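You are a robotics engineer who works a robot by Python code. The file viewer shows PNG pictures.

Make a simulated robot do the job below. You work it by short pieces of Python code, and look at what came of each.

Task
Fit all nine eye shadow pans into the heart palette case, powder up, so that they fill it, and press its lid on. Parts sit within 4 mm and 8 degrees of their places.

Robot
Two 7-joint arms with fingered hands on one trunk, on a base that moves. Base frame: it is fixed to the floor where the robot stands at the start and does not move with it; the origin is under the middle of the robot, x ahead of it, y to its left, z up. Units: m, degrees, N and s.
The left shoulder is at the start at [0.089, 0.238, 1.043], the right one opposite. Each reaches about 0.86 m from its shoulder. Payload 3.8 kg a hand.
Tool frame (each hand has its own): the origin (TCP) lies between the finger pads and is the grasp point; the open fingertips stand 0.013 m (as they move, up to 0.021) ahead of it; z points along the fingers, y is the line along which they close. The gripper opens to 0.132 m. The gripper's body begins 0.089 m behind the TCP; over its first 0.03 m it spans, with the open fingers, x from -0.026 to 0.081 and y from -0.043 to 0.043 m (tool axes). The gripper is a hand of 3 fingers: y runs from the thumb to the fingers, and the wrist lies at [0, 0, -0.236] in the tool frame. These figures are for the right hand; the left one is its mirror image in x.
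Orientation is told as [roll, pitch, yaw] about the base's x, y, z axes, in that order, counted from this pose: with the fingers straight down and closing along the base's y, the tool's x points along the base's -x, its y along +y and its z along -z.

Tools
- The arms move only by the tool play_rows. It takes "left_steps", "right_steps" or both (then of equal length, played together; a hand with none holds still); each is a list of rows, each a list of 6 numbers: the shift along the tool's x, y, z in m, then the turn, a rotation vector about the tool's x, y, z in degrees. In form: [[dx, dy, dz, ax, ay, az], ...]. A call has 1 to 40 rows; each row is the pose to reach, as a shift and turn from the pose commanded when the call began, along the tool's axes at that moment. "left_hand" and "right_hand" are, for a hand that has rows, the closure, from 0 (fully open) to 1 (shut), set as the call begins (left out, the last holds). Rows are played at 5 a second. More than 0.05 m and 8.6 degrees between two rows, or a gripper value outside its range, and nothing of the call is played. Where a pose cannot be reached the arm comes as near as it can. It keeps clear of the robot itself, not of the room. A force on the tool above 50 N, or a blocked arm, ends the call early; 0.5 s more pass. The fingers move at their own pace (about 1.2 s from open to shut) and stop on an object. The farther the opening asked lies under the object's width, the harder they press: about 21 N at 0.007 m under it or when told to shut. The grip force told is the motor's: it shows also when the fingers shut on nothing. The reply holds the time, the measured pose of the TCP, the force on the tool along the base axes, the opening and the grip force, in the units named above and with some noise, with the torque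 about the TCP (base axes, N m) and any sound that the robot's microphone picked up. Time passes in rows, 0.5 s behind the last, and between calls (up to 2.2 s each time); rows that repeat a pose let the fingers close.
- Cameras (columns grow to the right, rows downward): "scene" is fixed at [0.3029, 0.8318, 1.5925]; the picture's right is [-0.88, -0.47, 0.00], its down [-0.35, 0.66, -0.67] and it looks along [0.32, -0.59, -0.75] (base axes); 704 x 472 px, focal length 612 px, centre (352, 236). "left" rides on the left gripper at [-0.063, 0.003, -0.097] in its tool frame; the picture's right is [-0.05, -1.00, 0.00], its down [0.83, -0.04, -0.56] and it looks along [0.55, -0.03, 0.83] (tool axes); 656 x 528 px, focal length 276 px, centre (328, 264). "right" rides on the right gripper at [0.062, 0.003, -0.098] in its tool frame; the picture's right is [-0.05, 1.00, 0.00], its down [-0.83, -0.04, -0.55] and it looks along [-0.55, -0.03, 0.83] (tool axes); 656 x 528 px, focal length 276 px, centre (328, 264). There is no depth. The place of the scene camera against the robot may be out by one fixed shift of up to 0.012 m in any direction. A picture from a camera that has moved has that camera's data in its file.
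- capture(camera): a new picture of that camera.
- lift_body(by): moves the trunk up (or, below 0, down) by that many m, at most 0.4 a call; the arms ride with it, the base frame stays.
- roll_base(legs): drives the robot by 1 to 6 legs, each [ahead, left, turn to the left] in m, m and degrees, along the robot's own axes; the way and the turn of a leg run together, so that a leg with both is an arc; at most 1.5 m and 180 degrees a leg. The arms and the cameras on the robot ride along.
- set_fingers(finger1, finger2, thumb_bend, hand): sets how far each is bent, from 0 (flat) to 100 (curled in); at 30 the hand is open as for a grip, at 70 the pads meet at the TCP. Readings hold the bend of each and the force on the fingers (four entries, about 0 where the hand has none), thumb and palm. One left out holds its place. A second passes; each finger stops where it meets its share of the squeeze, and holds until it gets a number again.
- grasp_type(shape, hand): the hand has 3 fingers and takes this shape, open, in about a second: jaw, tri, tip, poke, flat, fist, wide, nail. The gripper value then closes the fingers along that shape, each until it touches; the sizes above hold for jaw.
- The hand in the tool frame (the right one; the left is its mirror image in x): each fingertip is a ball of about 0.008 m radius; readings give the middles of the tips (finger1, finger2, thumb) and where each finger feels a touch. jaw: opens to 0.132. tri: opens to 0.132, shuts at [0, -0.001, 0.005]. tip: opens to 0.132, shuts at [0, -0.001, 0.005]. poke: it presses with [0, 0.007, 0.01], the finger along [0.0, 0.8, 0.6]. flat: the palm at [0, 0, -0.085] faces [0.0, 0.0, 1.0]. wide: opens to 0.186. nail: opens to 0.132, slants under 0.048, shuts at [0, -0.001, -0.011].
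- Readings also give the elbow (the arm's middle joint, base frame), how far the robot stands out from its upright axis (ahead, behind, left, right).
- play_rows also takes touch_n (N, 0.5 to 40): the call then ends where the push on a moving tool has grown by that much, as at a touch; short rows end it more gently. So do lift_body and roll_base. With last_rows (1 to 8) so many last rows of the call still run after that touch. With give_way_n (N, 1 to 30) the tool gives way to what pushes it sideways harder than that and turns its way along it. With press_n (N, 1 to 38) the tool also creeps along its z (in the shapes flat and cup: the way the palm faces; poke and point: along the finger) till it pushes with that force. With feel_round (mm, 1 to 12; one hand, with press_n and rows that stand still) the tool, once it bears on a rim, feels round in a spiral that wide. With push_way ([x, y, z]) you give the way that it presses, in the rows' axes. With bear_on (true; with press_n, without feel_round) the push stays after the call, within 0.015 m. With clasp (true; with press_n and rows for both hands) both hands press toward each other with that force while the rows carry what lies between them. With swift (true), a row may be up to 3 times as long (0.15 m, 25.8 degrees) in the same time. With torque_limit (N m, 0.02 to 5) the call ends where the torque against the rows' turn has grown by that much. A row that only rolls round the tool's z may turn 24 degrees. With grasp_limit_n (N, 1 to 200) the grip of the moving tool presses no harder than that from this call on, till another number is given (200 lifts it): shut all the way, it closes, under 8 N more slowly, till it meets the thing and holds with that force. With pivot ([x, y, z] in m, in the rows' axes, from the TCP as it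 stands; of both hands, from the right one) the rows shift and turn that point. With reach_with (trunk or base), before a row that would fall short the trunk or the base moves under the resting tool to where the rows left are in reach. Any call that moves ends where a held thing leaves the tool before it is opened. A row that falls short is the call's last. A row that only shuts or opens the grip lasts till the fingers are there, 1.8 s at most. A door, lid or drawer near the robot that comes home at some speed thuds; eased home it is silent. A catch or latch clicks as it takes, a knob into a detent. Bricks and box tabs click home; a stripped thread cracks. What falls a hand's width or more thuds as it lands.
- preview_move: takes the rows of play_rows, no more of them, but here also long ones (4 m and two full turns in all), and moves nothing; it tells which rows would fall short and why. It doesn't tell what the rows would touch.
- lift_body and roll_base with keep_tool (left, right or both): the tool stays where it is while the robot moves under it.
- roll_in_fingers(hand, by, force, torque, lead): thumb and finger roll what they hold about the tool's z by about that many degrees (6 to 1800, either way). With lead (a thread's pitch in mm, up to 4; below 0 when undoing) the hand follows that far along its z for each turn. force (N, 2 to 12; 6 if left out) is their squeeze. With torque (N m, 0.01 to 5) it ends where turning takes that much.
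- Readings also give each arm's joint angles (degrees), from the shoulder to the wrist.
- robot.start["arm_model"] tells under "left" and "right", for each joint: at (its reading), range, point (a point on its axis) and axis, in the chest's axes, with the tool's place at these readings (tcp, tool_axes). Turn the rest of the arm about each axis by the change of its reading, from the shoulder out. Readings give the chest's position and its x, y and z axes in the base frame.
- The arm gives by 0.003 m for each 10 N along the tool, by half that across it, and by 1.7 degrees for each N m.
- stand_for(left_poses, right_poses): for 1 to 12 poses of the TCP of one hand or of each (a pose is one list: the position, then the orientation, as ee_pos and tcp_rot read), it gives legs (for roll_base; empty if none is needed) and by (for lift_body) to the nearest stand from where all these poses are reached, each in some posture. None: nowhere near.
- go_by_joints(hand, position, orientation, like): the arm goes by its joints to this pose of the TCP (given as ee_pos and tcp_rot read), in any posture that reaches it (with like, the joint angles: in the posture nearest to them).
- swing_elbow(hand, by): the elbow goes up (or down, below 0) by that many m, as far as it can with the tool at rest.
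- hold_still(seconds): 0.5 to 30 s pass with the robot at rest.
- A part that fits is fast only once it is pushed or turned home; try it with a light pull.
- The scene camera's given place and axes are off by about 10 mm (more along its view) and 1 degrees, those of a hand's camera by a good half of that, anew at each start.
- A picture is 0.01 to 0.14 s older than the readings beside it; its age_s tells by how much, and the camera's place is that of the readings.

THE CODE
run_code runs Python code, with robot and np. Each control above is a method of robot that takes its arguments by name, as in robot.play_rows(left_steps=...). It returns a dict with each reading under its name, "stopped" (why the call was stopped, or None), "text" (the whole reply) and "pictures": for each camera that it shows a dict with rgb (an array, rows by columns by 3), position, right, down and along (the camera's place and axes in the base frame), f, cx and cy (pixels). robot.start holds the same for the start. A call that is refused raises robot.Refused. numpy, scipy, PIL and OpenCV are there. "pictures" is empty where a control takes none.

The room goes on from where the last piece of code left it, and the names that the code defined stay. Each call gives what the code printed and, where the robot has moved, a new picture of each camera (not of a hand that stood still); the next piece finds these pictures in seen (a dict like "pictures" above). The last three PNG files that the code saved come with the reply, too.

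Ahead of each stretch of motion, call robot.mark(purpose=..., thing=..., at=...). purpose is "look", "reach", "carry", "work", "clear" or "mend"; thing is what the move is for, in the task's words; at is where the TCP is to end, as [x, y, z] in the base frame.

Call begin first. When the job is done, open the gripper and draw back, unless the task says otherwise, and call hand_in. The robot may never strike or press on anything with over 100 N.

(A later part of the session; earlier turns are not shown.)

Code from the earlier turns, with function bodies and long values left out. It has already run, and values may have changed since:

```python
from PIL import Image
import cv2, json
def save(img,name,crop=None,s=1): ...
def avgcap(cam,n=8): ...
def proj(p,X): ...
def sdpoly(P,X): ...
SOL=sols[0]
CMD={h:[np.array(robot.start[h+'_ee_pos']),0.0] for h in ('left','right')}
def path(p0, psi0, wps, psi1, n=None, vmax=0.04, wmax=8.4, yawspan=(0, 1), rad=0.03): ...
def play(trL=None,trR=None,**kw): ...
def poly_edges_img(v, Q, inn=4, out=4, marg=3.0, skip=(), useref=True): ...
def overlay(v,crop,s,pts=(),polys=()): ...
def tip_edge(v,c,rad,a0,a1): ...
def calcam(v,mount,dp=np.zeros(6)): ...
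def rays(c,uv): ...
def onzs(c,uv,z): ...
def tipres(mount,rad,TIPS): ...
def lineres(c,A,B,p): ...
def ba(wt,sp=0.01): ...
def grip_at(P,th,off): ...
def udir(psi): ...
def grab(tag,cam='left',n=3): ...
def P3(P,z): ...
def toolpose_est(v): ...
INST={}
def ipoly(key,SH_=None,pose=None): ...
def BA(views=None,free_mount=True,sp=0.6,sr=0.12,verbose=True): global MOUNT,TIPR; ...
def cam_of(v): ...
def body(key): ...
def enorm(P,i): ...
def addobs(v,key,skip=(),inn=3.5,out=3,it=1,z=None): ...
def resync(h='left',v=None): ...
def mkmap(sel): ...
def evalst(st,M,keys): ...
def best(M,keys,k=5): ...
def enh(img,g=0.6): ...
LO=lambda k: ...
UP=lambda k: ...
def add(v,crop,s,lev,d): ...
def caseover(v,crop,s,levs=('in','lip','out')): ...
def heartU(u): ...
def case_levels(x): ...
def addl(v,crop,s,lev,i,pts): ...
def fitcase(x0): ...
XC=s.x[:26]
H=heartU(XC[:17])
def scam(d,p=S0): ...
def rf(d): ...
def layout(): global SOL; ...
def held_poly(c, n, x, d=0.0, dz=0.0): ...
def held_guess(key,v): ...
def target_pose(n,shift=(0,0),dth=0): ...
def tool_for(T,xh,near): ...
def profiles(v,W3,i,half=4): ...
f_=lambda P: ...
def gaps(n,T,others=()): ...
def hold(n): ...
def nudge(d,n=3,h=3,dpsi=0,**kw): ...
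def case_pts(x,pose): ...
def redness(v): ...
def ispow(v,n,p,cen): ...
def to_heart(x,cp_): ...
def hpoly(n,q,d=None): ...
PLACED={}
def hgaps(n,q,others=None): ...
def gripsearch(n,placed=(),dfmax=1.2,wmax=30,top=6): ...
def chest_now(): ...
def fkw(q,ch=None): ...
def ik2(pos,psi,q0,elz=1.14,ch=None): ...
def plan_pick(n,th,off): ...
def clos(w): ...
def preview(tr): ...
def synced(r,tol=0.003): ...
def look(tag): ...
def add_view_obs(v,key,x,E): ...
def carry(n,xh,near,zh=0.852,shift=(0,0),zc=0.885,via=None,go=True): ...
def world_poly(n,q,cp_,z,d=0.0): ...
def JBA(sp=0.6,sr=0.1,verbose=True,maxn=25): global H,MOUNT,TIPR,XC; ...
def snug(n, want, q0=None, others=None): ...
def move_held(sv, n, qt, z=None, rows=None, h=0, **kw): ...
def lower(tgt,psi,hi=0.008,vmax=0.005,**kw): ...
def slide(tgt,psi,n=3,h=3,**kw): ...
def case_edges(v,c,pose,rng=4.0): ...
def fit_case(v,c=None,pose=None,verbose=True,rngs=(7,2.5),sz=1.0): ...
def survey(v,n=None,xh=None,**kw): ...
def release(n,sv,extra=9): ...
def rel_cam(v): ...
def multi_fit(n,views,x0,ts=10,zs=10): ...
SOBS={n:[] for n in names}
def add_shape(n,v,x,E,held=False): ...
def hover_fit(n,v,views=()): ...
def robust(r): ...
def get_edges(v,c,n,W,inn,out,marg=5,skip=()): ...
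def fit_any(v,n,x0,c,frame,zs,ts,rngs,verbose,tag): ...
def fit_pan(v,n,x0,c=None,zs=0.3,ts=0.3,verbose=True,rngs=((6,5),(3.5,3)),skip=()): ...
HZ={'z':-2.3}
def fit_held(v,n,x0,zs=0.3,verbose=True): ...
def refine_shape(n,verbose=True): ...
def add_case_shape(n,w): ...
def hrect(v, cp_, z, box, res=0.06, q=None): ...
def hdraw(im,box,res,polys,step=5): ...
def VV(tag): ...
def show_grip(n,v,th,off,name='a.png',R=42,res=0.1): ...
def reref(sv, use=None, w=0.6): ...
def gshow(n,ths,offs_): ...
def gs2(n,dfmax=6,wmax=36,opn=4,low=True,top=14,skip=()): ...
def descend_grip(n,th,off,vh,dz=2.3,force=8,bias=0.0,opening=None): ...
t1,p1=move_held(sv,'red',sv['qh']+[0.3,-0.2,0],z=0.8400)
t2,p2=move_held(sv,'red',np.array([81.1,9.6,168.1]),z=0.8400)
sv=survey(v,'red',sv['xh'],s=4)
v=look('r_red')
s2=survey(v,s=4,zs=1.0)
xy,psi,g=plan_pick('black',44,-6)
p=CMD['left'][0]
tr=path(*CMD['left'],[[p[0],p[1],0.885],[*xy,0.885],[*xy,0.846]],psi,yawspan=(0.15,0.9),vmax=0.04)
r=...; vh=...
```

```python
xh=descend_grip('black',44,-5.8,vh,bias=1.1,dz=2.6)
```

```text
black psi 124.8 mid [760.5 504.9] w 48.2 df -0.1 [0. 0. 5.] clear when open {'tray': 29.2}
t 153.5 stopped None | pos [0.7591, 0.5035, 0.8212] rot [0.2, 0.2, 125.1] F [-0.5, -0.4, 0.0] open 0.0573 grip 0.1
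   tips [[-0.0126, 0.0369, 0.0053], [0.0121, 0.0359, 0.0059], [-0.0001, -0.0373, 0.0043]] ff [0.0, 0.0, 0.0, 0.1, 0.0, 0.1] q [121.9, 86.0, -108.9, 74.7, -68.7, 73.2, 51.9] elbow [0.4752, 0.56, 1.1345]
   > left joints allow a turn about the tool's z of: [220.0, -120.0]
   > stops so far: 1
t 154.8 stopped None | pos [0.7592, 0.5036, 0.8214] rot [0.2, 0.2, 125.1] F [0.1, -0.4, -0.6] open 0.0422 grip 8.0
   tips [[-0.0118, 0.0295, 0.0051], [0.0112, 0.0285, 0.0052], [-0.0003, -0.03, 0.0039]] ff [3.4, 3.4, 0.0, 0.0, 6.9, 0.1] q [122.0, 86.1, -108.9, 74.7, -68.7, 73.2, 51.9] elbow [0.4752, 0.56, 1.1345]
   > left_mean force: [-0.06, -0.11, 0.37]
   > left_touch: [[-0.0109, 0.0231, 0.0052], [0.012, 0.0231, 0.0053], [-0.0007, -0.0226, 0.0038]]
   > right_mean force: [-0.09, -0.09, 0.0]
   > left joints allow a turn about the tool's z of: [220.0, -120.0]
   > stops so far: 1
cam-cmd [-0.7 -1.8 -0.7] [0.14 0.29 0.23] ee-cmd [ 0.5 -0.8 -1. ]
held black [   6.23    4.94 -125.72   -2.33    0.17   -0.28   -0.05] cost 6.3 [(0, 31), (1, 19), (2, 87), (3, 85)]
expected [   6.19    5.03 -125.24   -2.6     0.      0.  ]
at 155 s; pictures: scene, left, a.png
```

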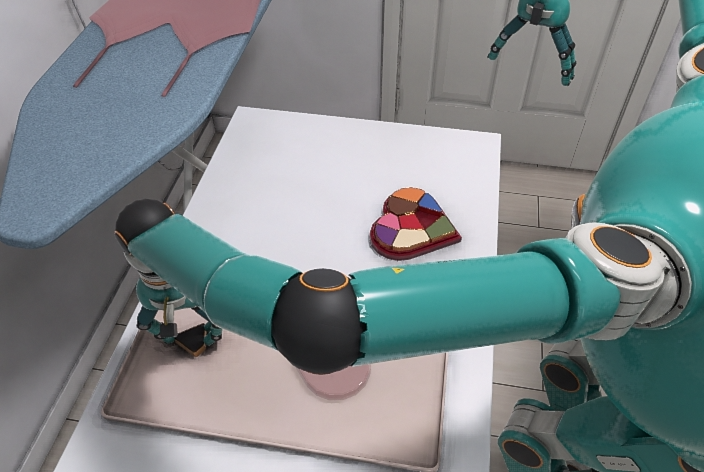

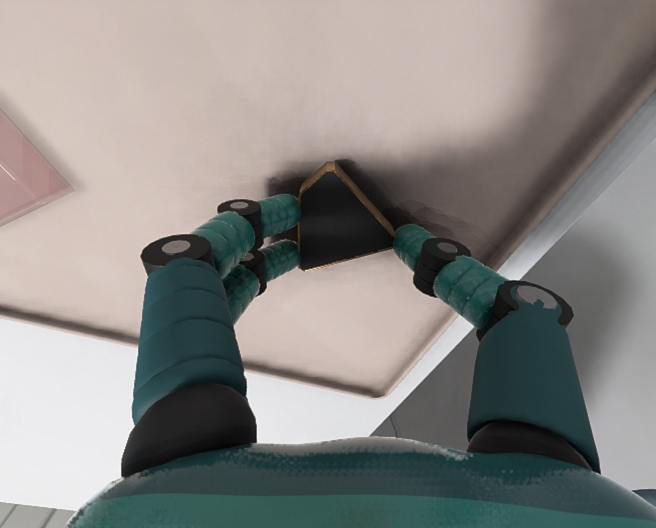

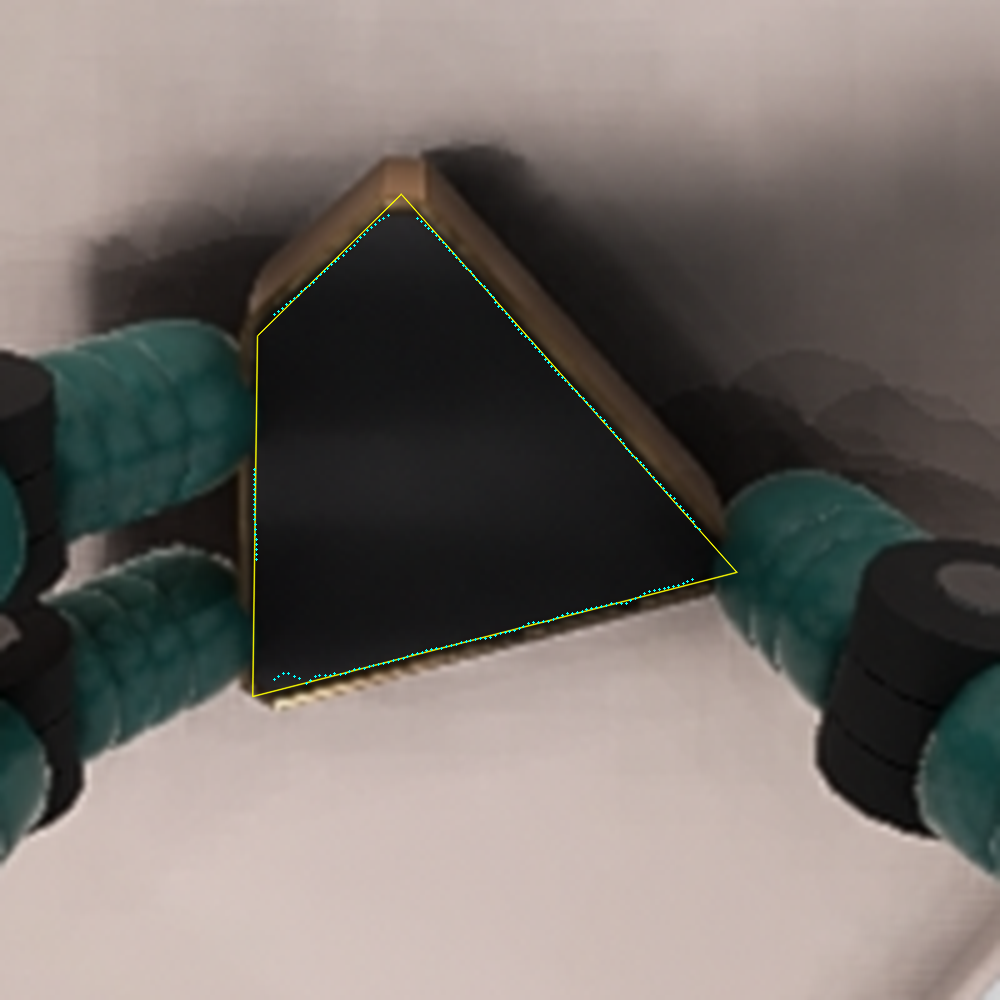

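```python
qb=snug('black',{0:('brown',1.5),1:('red',1.5),2:('green',1.5),3:('blue',1.5)});print('black',qb.round(2),hgaps('black',qb),SOL['black'])
SOL['black']=(qb[2],qb[:2].copy())
v=carry('black',xh,-40,zh=0.846)
sv=survey(v,'black',xh,s=4)
```

```text
black [ 57.61 -15.2  189.2 ] [(0, 'brown', [1.3, 2.2, 3.1]), (1, 'red', [0.7, 1.1, 1.4]), (2, 'green', [1.5, 1.3, 1.0]), (3, 'blue', [1.1, 1.1, 1.1])] (np.float64(188.75714530733418), array([ 57.20261551, -16.15187635]))
to [0.53158778 0.11595205] -39.24187554784828
28 rows: every row is in reach
t 160.7 stopped None | pos [0.5315, 0.1155, 0.8449] rot [0.0, -0.1, -39.2] F [0.0, 0.5, -0.6] open 0.0416 grip 7.7
   tips [[-0.0118, 0.0295, 0.0051], [0.0112, 0.0285, 0.0052], [-0.0003, -0.03, 0.0039]] ff [3.5, 3.6, 0.1, 0.1, 7.1, 0.0] q [131.4, 54.7, -92.8, 123.0, -78.9, 73.6, -27.8] elbow [0.5585, 0.3972, 1.1605]
   > left_touch: [[-0.0108, 0.0229, 0.0056], [0.0122, 0.0232, 0.0054], [0.0002, -0.0234, 0.0038]]
   > left joints allow a turn about the tool's z of: [140.0, -220.0]
   > stops so far: 1
cam-cmd [-1.4 -0.7  0.3] [ 0.04 -0.05 -0.07] ee-cmd [-0.1 -0.5 -1.1]
tool-cmd [-0.4 -0.3 -0.6]
h_black case [481.62 125.12   5.85  -0.01] cost 21.8 edges [0, 2, 3, 6, 7, 8, 9, 10, 11, 12, 13, 17]
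  green z 826.7 moved [-0.5  0.3 -0.3] [(1, 14), (2, 68), (3, 40)]
  cream z 826.6 moved [-1.7  1.5  3. ] [(0, 12), (1, 5), (5, 24)]
  purple z 826.7 moved [ 0.   0.1 -0.3] [(0, 76), (1, 6), (2, 20), (3, 19)]
  pink z 826.7 moved [-0.3  0.1 -0.2] [(0, 85), (1, 30), (2, 29), (3, 24), (4, 29)]
  blue z 826.7 moved [-0.3 -0.5  0.1] [(0, 80), (1, 23), (2, 77), (3, 79)]
  orange z 826.6 moved [-0.1  0.3  0.1] [(0, 129), (1, 73), (2, 29), (3, 40), (4, 33), (5, 23), (6, 23)]
  brown z 826.6 moved [-0.6  0.6  0.3] [(0, 137), (1, 39), (2, 39), (3, 29), (4, 55), (5, 41)]
  red z 826.7 moved [-0.4  0.5  0.3] [(0, 47), (1, 21), (2, 3), (3, 14)]
held black [   6.03    4.85 -125.26   -2.32    0.09   -0.22   -0.03] cost 5.5 [(0, 30), (1, 20), (2, 87), (3, 85)]
held at [ 56.07 -15.31 189.63] ztop 843.0 nominal [ 57.6 -15.2] 189.2
  gaps [(0, 'brown', [2.7, 3.7, 4.6]), (1, 'red', [1.8, 2.3, 2.8]), (2, 'green', [0.0, -0.1, -0.2]), (3, 'blue', [0.8, 1.0, 1.2])]
at 161 s; pictures: scene, left, a.png
```

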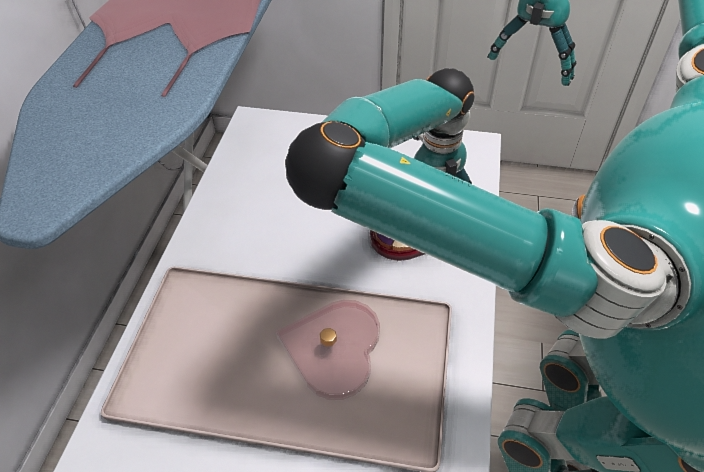

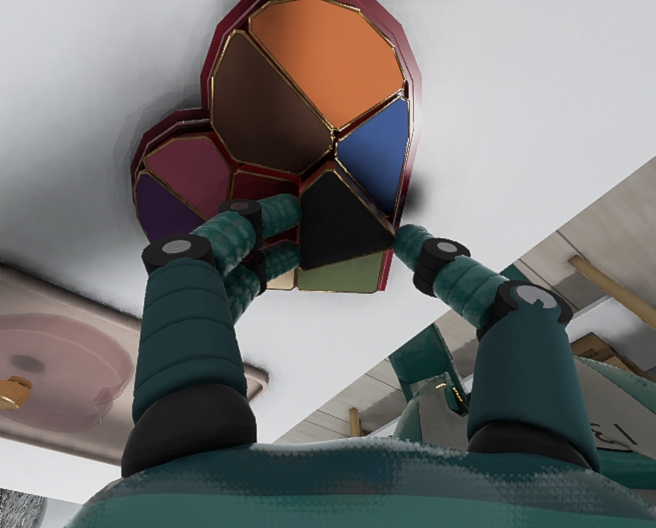

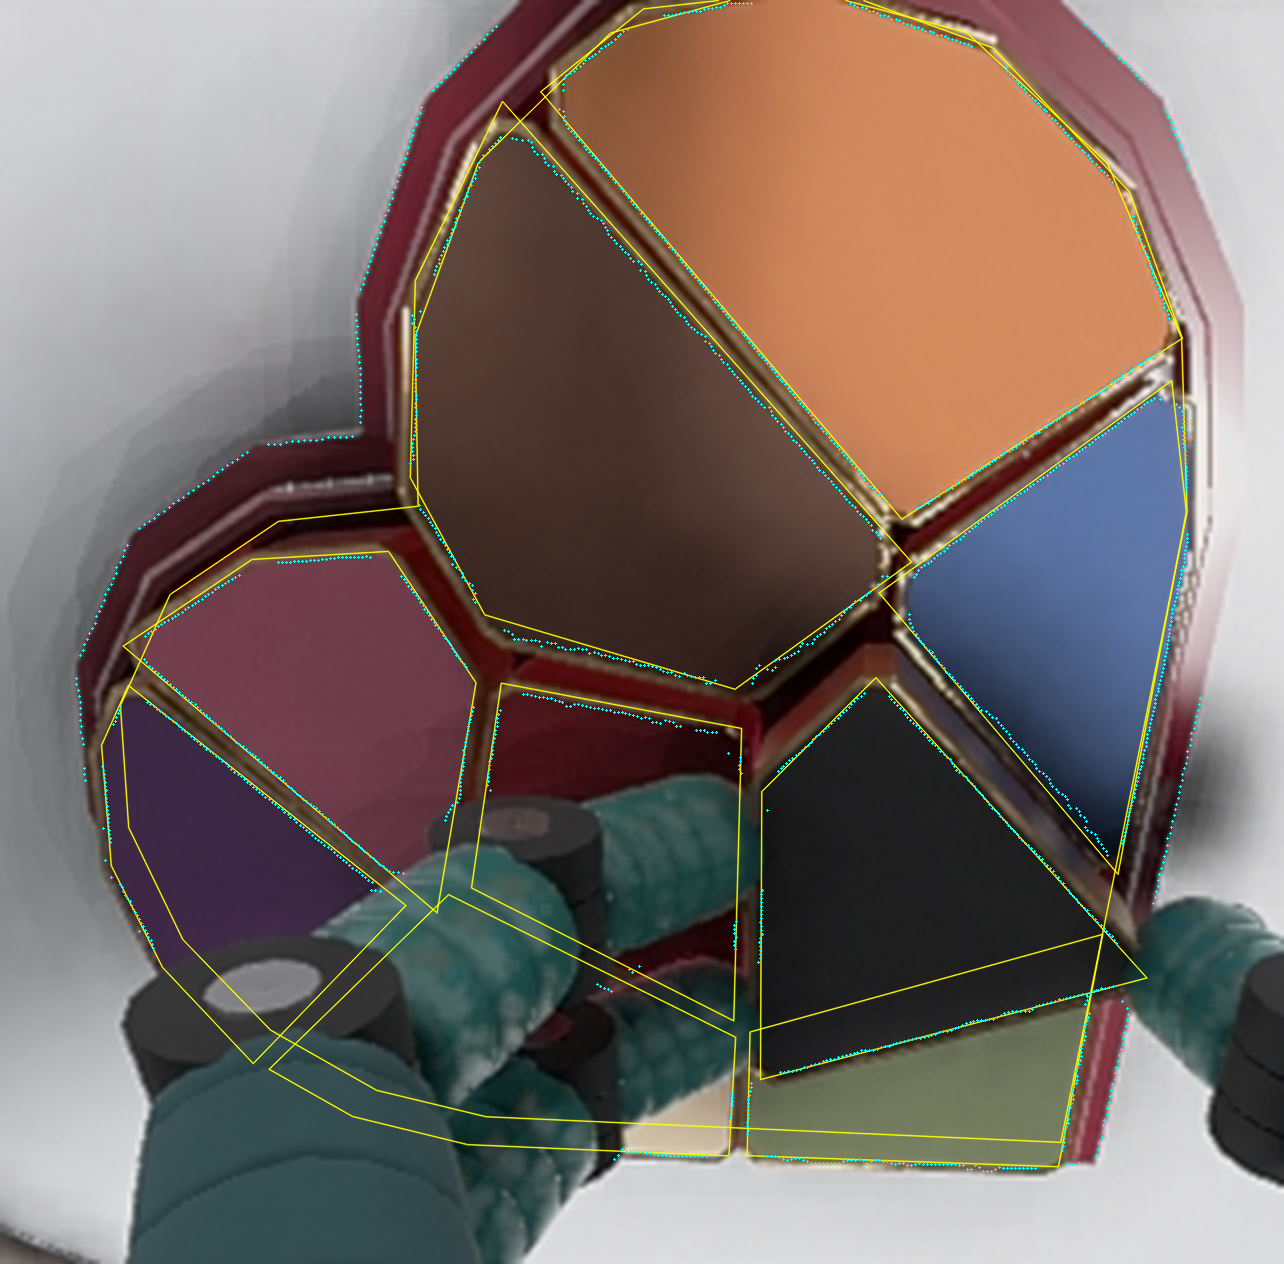

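```python
def local(sv,ms=('green','blue','brown','red')):
    o={m:q.copy() for m,q in PLACED.items()}
    for m in ms:
        if m in sv['res']: o[m]=sv['res'][m].copy()
    return o
def best_black(o):
    from scipy.optimize import minimize
    def gaps(q): return np.concatenate([g[2] for g in hgaps_raw('black',q,o)])
    s=minimize(lambda q: np.log(np.exp(-4*gaps(q)).sum())/4,[57.4,-15.2,189.2],method='Nelder-Mead');return s.x
def hgaps_raw(n,q,o,pairs={0:'brown',1:'red',2:'green',3:'blue'}):
    Pw=hpoly(n,q);out=[]
    for i,k in pairs.items():
        a,b=Pw[i],Pw[(i+1)%len(Pw)];L=np.linalg.norm(b-a);X=np.array([a+(b-a)*3/L,(a+b)/2,b+(a-b)*3/L])
        out.append((i,k,sdpoly(hpoly(k,o[k]),X)))
    return out
o=local(sv);qb=best_black(o);print(qb.round(2),hgaps('black',qb,o));print('by PLACED',best_black(PLACED).round(2))
print(hpoly('black',qb).round(1),-sdpoly(H,hpoly('black',qb)))
tgt,psi=move_held(sv,'black',qb,z=0.8432)
r=slide(tgt,psi,n=2,h=3,touch_n=2.5)
if r['stopped'] is not None: resync()
v=look('l_black');sv=survey(v,'black',sv['xh'],s=4);o=local(sv);qb=best_black(o);print(qb.round(2),hgaps('black',sv['qh'],o))
```

```text
[ 56.97 -15.41 189.22] [(0, 'brown', [1.3, 2.2, 3.0]), (1, 'red', [1.4, 1.7, 2.0]), (2, 'green', [1.5, 1.3, 1.2]), (3, 'blue', [1.4, 1.4, 1.4])]
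by PLACED [ 57.45 -15.26 189.27]
[[ 79.8 -31.7]
 [ 79.1 -13.3]
 [ 51.5  15. ]
 [ 30.  -32.2]] [34.45925098 44.45777055 26.07781479 -1.25866407]
slide [ 0.91  0.05 -2.14] -0.41
t 161.9 stopped None | pos [0.5321, 0.1145, 0.8445] rot [-0.1, -0.2, -39.7] F [0.4, 0.1, -1.3] open 0.0416 grip 8.5
   tips [[-0.0118, 0.0295, 0.0051], [0.0112, 0.0285, 0.0052], [-0.0003, -0.03, 0.0039]] ff [3.5, 3.6, 0.0, 0.0, 7.2, 0.0] q [131.1, 54.7, -92.9, 122.9, -79.1, 73.5, -28.4] elbow [0.5621, 0.4048, 1.1598]
   > left_mean force: [-0.12, 0.01, -0.15]
   > left_touch: [[-0.0113, 0.0232, 0.0051], [0.0118, 0.0222, 0.0052], [0.0002, -0.0237, 0.0036]]
   > right_mean force: [0.06, 0.08, -0.03]
   > left joints allow a turn about the tool's z of: [140.0, -220.0]
   > stops so far: 1
cam-cmd [-1.6  0.3 -1.3] [ 0.03 -0.09 -0.09] ee-cmd [-0.4 -1.5  0.6]
tool-cmd [-0.5 -0.3 -0.2]
l_black case [481.55 124.52   5.89   0.  ] cost 14.2 edges [0, 2, 3, 6, 7, 8, 9, 10, 11, 12, 13, 17]
  green z 826.7 moved [-0.6  0.5 -0.4] [(1, 18), (2, 69), (3, 42)]
  cream z 826.7 moved [-1.4  1.5  2.6] [(0, 16), (1, 6), (5, 24)]
  purple z 826.7 moved [-0.2  0.3 -0. ] [(0, 73), (1, 7), (2, 21), (3, 19)]
  pink z 826.7 moved [-0.3  0.2 -0.3] [(0, 81), (1, 26), (2, 29), (3, 24), (4, 29)]
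  blue z 826.7 moved [-0.5 -0.5  0.1] [(0, 82), (1, 23), (2, 80), (3, 82)]
  orange z 826.6 moved [-0.2  0.3 -0. ] [(0, 129), (1, 74), (2, 29), (3, 40), (4, 34), (5, 30), (6, 23)]
  brown z 826.6 moved [-0.7  0.7  0.4] [(0, 142), (1, 40), (2, 39), (3, 29), (4, 54), (5, 41)]
  red z 826.7 moved [-0.6  0.6  0.8] [(0, 50), (1, 17), (2, 4), (3, 13)]
held black [   6.04    4.83 -125.19   -2.31    0.03   -0.15   -0.04] cost 5.2 [(0, 30), (1, 21), (2, 87), (3, 84)]
held at [ 56.95 -14.9  189.19] ztop 841.3 nominal [ 57.6 -15.2] 189.2
  gaps [(0, 'brown', [2.0, 2.9, 3.8]), (1, 'red', [1.0, 1.3, 1.7]), (2, 'green', [0.8, 0.5, 0.2]), (3, 'blue', [1.4, 1.4, 1.4])]
[ 56.82 -15.33 189.22] [(0, 'brown', [1.3, 2.2, 3.0]), (1, 'red', [1.1, 1.3, 1.4]), (2, 'green', [1.5, 1.3, 1.2]), (3, 'blue', [2.0, 1.9, 1.9])]
at 162 s; pictures: scene, a.png
```

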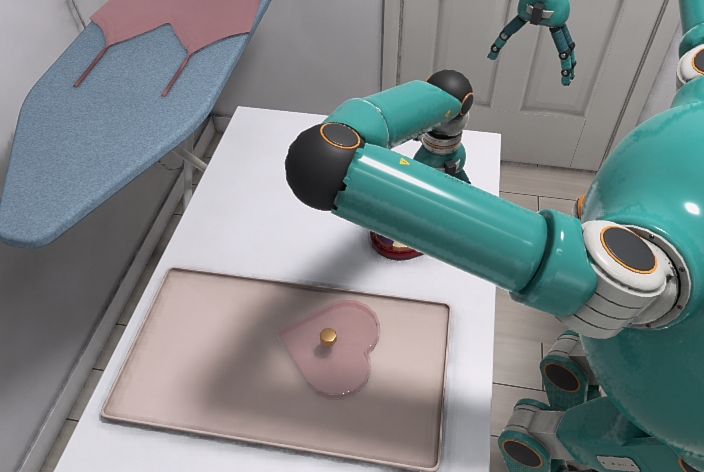

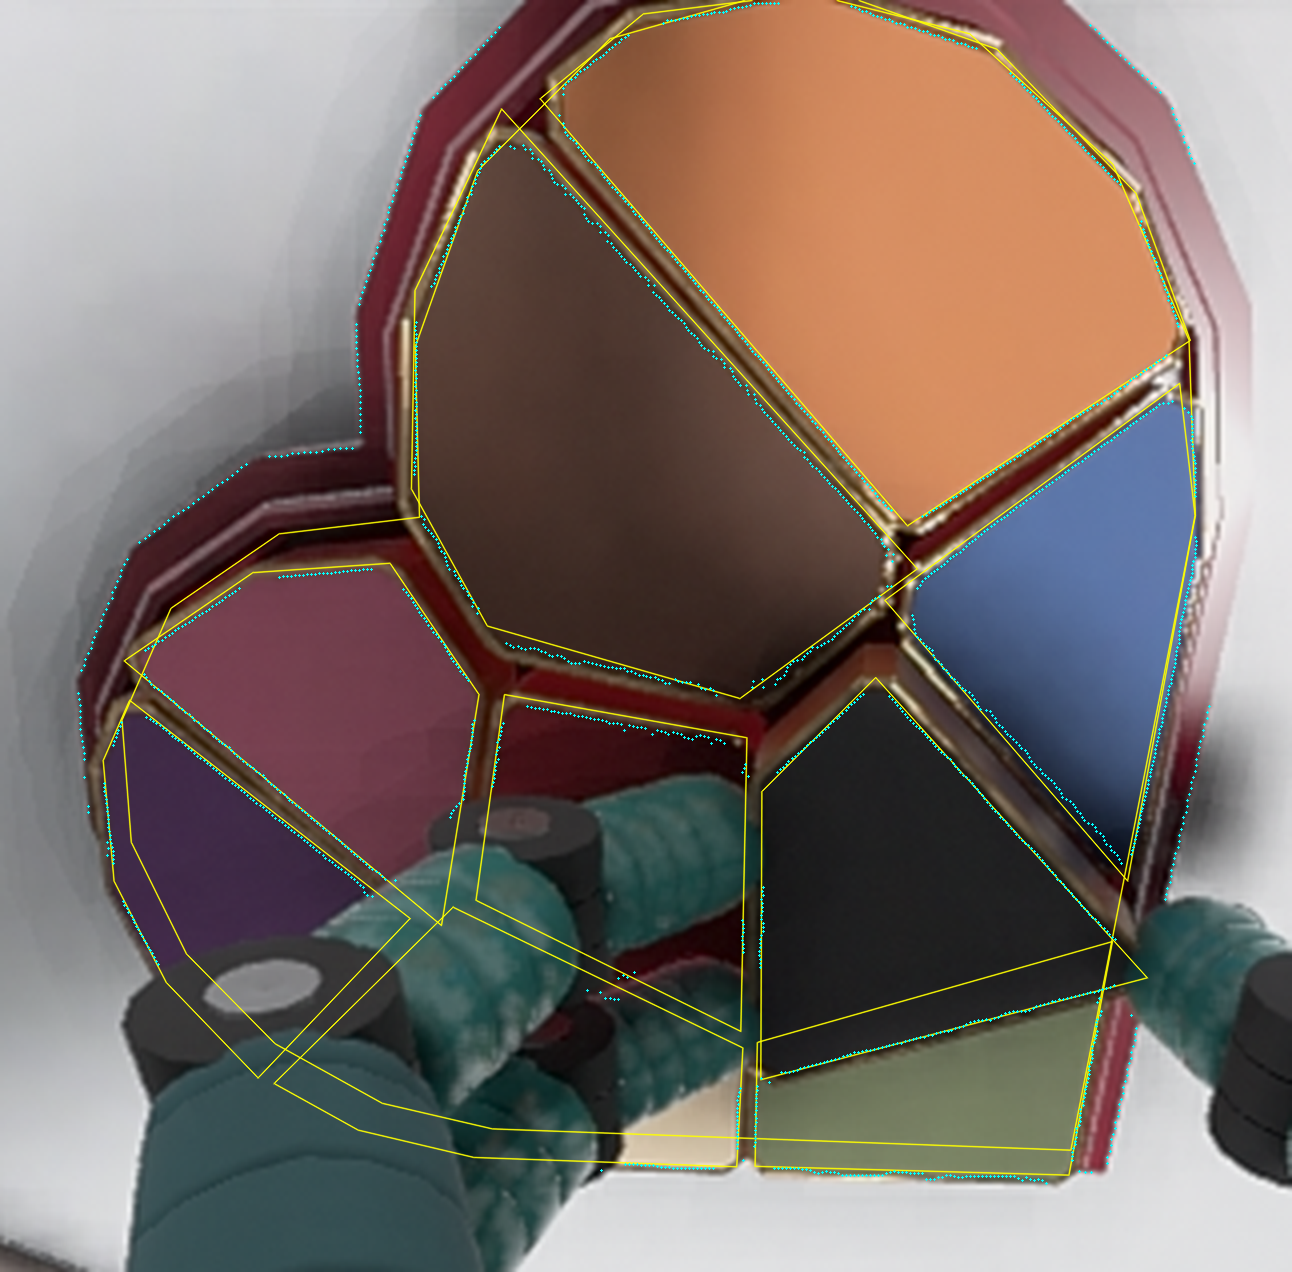

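```python
qb=np.array([57.2,-15.25,189.22])
tgt,psi=move_held(sv,'black',qb,z=0.8408)
r=slide(tgt,psi,n=3,h=2,touch_n=2.2)
if r['stopped'] is not None: resync()
v=look('s_black');sv=survey(v,'black',sv['xh'],s=4);o=local(sv);print(hgaps('black',sv['qh'],o))
```

```text
slide [ 0.28 -0.33 -2.84] 0.03
t 163.2 stopped stopped in row 4 (left hand): the force on the tool changed by as much as was asked; the commanded pose now lies on the row's line, as far along as the tool got | pos [0.5334, 0.115, 0.8408] rot [0.0, -0.2, -39.7] F [0.2, 0.4, -0.6] open 0.0413 grip 8.0
   tips [[-0.0118, 0.0295, 0.0051], [0.0112, 0.0285, 0.0052], [-0.0003, -0.03, 0.0039]] ff [3.7, 3.8, 0.0, 0.0, 7.3, 0.1] q [132.1, 54.5, -94.2, 122.8, -78.9, 72.6, -28.5] elbow [0.5544, 0.403, 1.1613]
   > left_touch: [[-0.011, 0.0222, 0.0063], [0.0121, 0.0229, 0.0063], [-0.0003, -0.023, 0.0042]]
   > left joints allow a turn about the tool's z of: [140.0, -220.0]
   > stops so far: 1
   > stopped in row 4 (left hand): the force on the tool changed by as much as was asked; the commanded pose now lies on the row's line, as far along as the tool got
cam-cmd [ 0.2 -0.  -1.1] [ 0.   -0.04  0.04] ee-cmd [0. 0. 0.]
tool-cmd [ 0.1 -0.  -0. ]
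s_black case [482.48 124.41   5.89  -0.01] cost 18.3 edges [0, 2, 3, 6, 7, 8, 9, 10, 11, 12, 13, 17]
  green z 826.7 moved [-0.5  0.3 -0.4] [(1, 21), (2, 69), (3, 46)]
  cream z 826.6 moved [-1.5  0.9  1.6] [(0, 19), (1, 11), (2, 12), (5, 26)]
  purple z 826.7 moved [-0.1  0.2 -0.2] [(0, 69), (1, 7), (2, 21), (3, 19)]
  pink z 826.7 moved [-0.2  0.1 -0.1] [(0, 82), (1, 23), (2, 30), (3, 25), (4, 29)]
  blue z 826.7 moved [-0.1 -0.8  0.8] [(0, 85), (1, 25), (2, 80), (3, 81)]
  orange z 826.6 moved [-0.1  0.3  0. ] [(0, 131), (1, 76), (2, 30), (3, 41), (4, 35), (5, 35), (6, 24)]
  brown z 826.5 moved [-0.5  0.7  0.4] [(0, 143), (1, 38), (2, 40), (3, 30), (4, 57), (5, 44)]
  red z 826.7 moved [-0.9  0.8  0.3] [(0, 54), (1, 14), (3, 9)]
held black [   6.03    4.89 -125.19   -2.32    0.08   -0.26   -0.02] cost 5.4 [(0, 31), (1, 20), (2, 87), (3, 84)]
held at [ 57.46 -15.49 189.23] ztop 838.5 nominal [ 57.6 -15.2] 189.2
  gaps [(0, 'brown', [1.4, 2.3, 3.2]), (1, 'red', [1.0, 1.4, 1.8]), (2, 'green', [1.5, 1.2, 1.0]), (3, 'blue', [0.8, 0.8, 0.8])]
[(0, 'brown', [0.9, 1.8, 2.6]), (1, 'red', [1.0, 1.3, 1.6]), (2, 'green', [2.0, 1.9, 1.8]), (3, 'blue', [2.0, 1.7, 1.5])]
at 163 s; pictures: scene, a.png
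```

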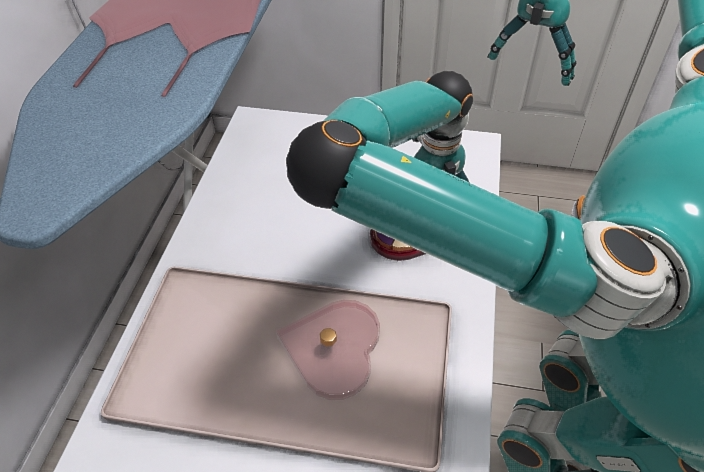

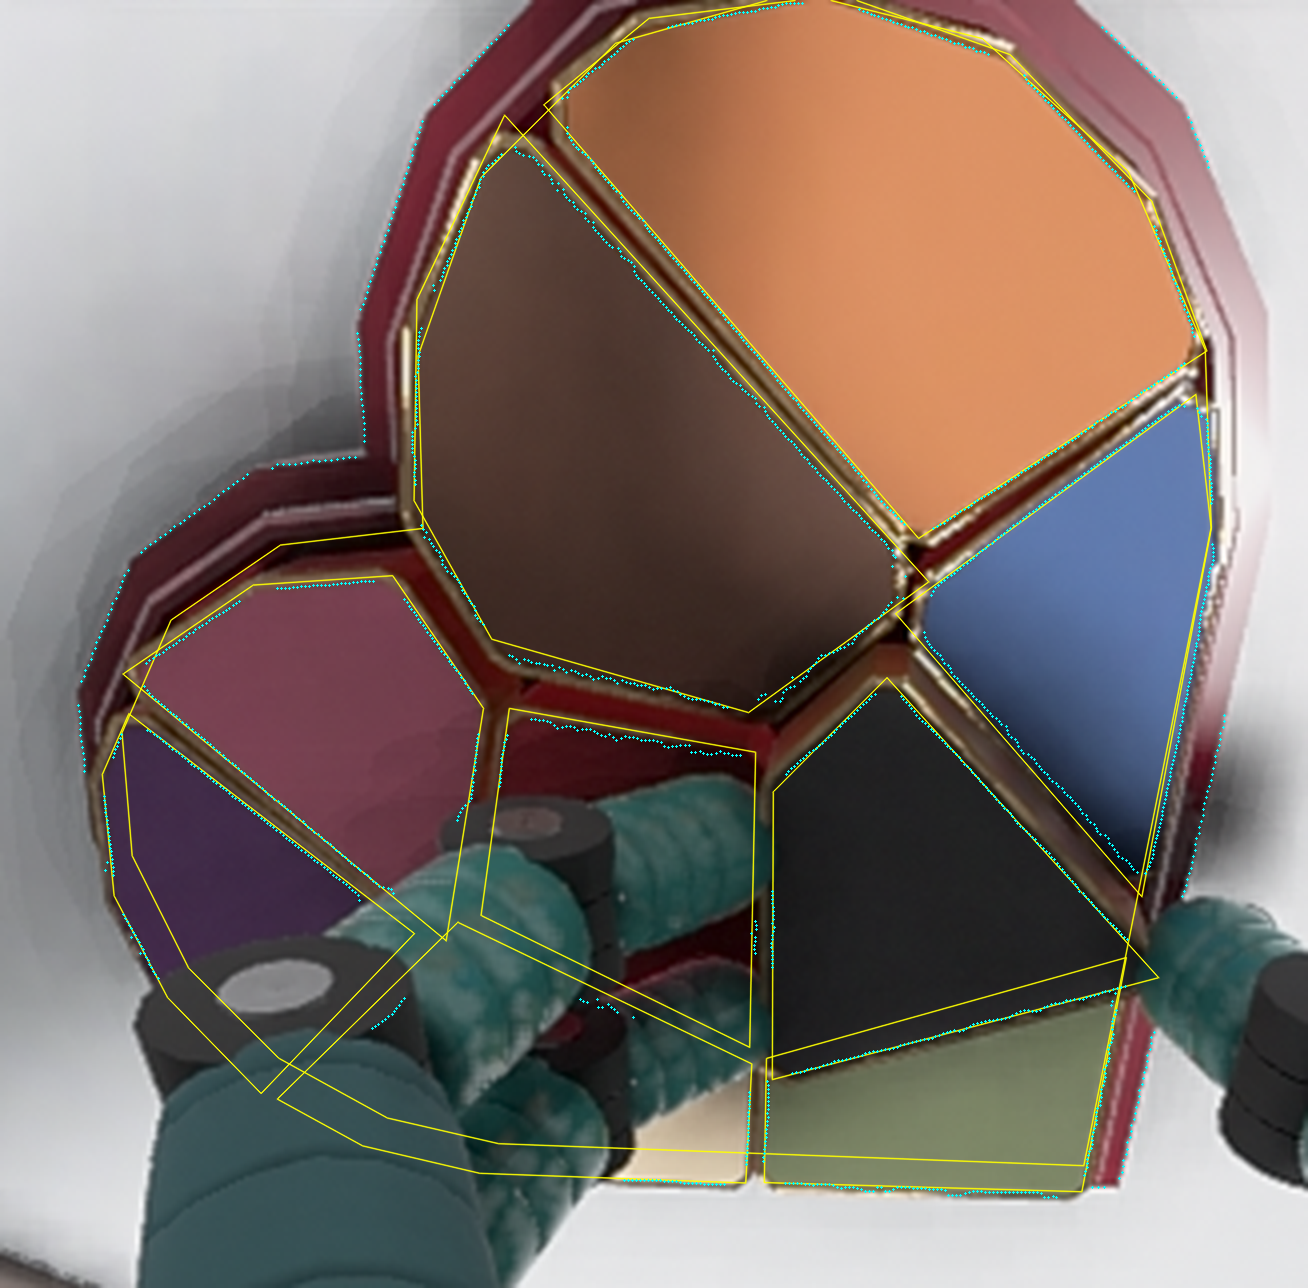

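```python
robot.mark(purpose='clear',thing='black eye shadow pan',at=[*map(float,CMD['left'][0]+[0,0,0.045])])
r=nudge([0,0,0.5],1,1,left_hand=clos(41.5+9))
PLACED['black']=sv['qh'].copy();v=look('r_black');s2=survey(v,s=4,zs=1.5)
print(s2['res']['black'].round(2),hgaps('black',s2['res']['black']))
pr,_=avgcap('right')
uv=proj(pr,np.array([[0.56,0.12,0.83]]))[0]
save(overlay(dict(rgb=enh(pr['rgb'],0.7)),(int(uv[0])-80,int(uv[1])-55,int(uv[0])+80,int(uv[1])+45),7),'b.png')
```

```text
t 164.4 stopped None | pos [0.5314, 0.1145, 0.8411] rot [0.0, -0.2, -39.7] F [0.3, -0.1, 0.0] open 0.0495 grip 0.1
   tips [[-0.0117, 0.0325, 0.0054], [0.0123, 0.0328, 0.0056], [-0.0007, -0.0339, 0.0039]] ff [0.1, 0.0, 0.0, 0.0, 0.0, 0.1] q [132.2, 54.5, -94.1, 122.9, -78.8, 72.6, -28.4] elbow [0.5594, 0.4002, 1.1627]
   > left joints allow a turn about the tool's z of: [140.0, -220.0]
   > stops so far: 1
cam-cmd [-0.4 -1.   1.9] [-0.02 -0.1  -0.03] ee-cmd [-2.  -0.5 -0.2]
tool-cmd [-0.6 -0.4  0.6]
r_black case [482.75 124.51   5.89   0.01] cost 10.6 edges [0, 2, 3, 6, 7, 8, 9, 10, 11, 12, 13, 17]
  green z 826.8 moved [-0.8  0.4 -0.5] [(0, 83), (1, 21), (2, 69), (3, 50)]
  cream z 829.0 moved [-0.1  0.5  4.2] [(0, 20), (1, 5), (2, 10), (5, 31)]
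  purple z 826.4 moved [ 0.1  0.4 -0.3] [(0, 68), (1, 7), (2, 21), (3, 19)]
  pink z 826.3 moved [-0.2  0.4 -0.1] [(0, 78), (1, 21), (2, 30), (3, 25), (4, 29)]
  blue z 826.9 moved [-0.  -0.6  0.1] [(0, 84), (1, 25), (2, 81), (3, 81)]
  orange z 826.0 moved [-0.2  0.3 -0.1] [(0, 131), (1, 75), (2, 30), (3, 41), (4, 35), (5, 30), (6, 24)]
  brown z 826.4 moved [-0.8  0.7  0.6] [(0, 142), (1, 41), (2, 40), (3, 30), (4, 56), (5, 43)]
  red z 824.9 moved [0.2 1.2 1. ] [(0, 50), (1, 15), (2, 5), (3, 20)]
  black z 826.6 moved [-1.5  0.1 -0.1] [(0, 27), (1, 58), (2, 82), (3, 83)]
[ 55.91 -15.34 189.09] [(0, 'brown', [3.0, 3.9, 4.8]), (1, 'red', [2.0, 2.4, 2.7]), (2, 'green', [0.1, -0.2, -0.6]), (3, 'blue', [1.1, 1.0, 0.9])]
at 164 s; pictures: scene, left, a.png, b.png
```

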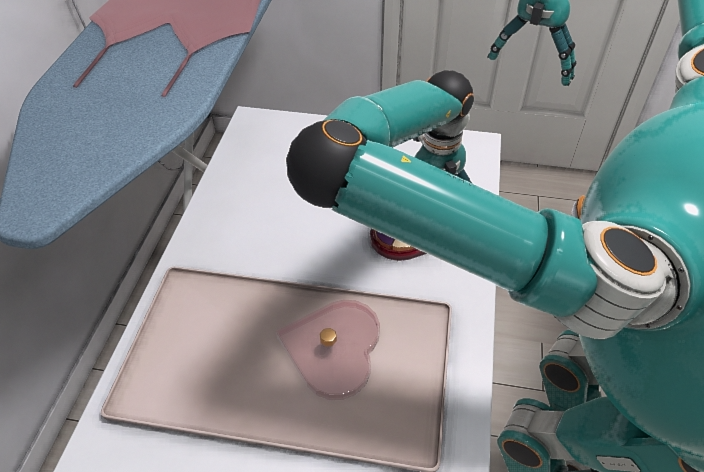

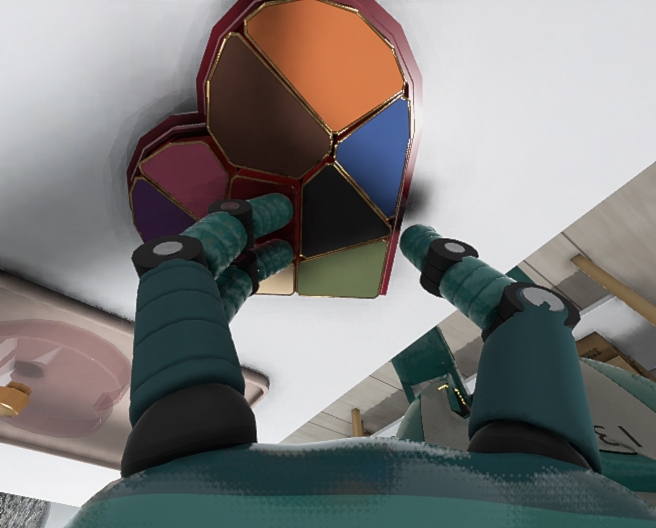

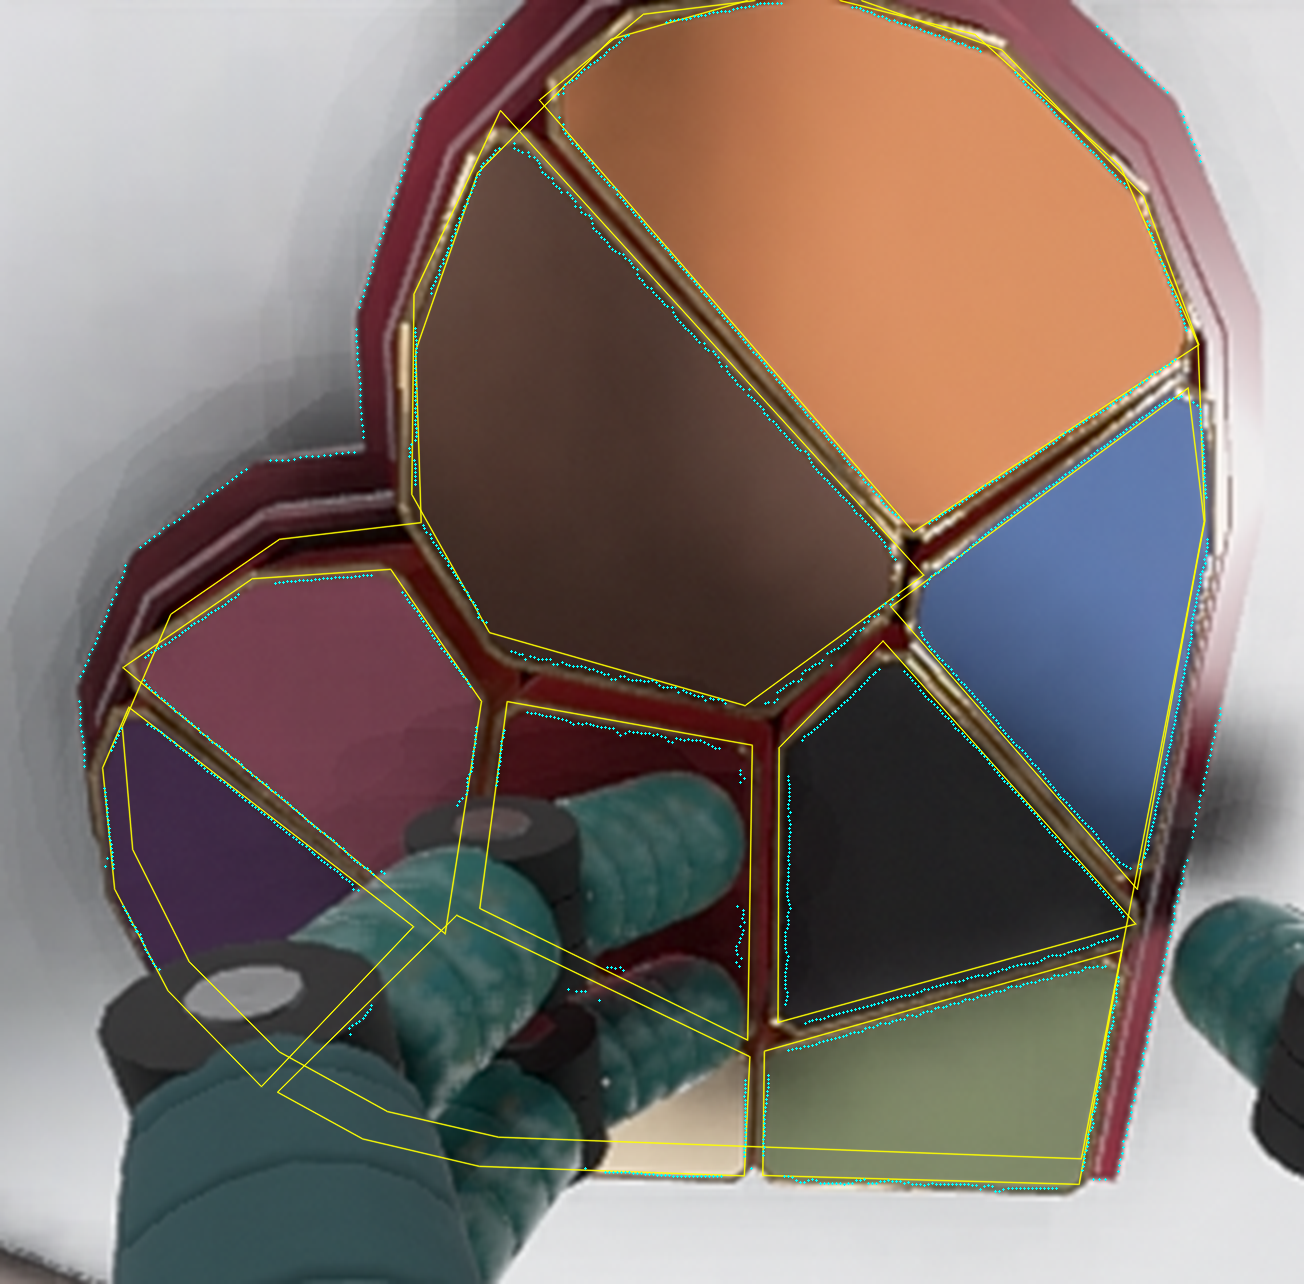

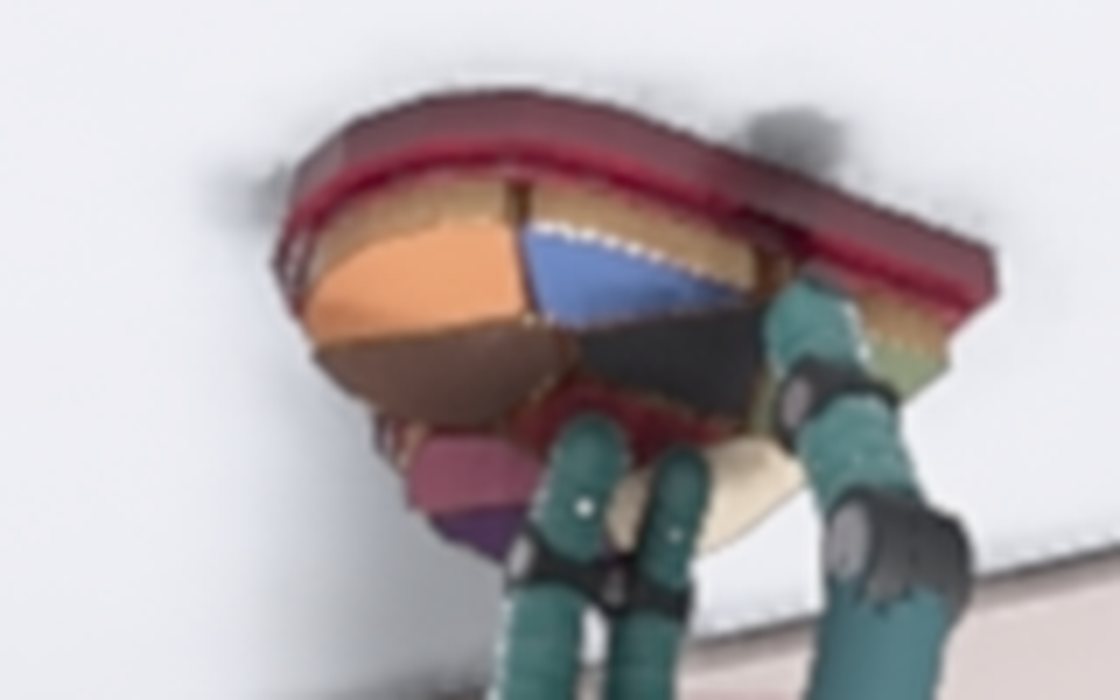

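```python
PLACED['black']=s2['res']['black'].copy()
def lidcrop(t,R=0.10):
    w=VV(t);c=cam_of(w);t_=np.linspace(0,6.28,24)
    uv=proj(c,np.stack([0.572+R*np.cos(t_),0.415+R*np.sin(t_),np.full(24,0.82)],1))
    lo=np.clip(uv.min(0),0,[656,528]).astype(int);hi=np.clip(uv.max(0),0,[656,528]).astype(int)
    return w,(*lo,*hi)
ims=[]
for t in ['a2','a3','a4','b1','rolled','far1','hov_purple','v_pink','g_pink','v_brown','v_red','g_red']:
    try:
        w,cr=lidcrop(t);im=Image.fromarray(enh(w['rgb'],0.9).astype(np.uint8)).crop(cr);sc=480/max(im.size);im=im.resize((int(im.size[0]*sc),int(im.size[1]*sc)),Image.LANCZOS)
        A=np.zeros((480,480,3),np.uint8);A[:im.size[1],:im.size[0]]=np.array(im);cv2.putText(A,t+str(tuple(int(x) for x in cr)),(5,470),0,0.55,(0,255,255),1);ims.append(A)
    except Exception as e: print(t,e);ims.append(np.zeros((480,480,3),np.uint8))
save(np.vstack([np.hstack(ims[i:i+4]) for i in (0,4,8)]),'a.png')
print(XC)
```

```text
[ 63.35962048 -64.11636294  77.67329593 -72.67422044  94.55916547 -75.15781486 111.01194702 -70.94979631 124.37692229 -60.86346484 133.00535758 -46.43494898
 135.46949463 -29.70087901 131.19238028 -13.18033123 121.4847146    5.83793792 480.67253812 125.09713408   3.20357404   7.27665121 818.43495726 814.71549461
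 813.86079396 803.55995586]
at 164 s; pictures: a.png
```

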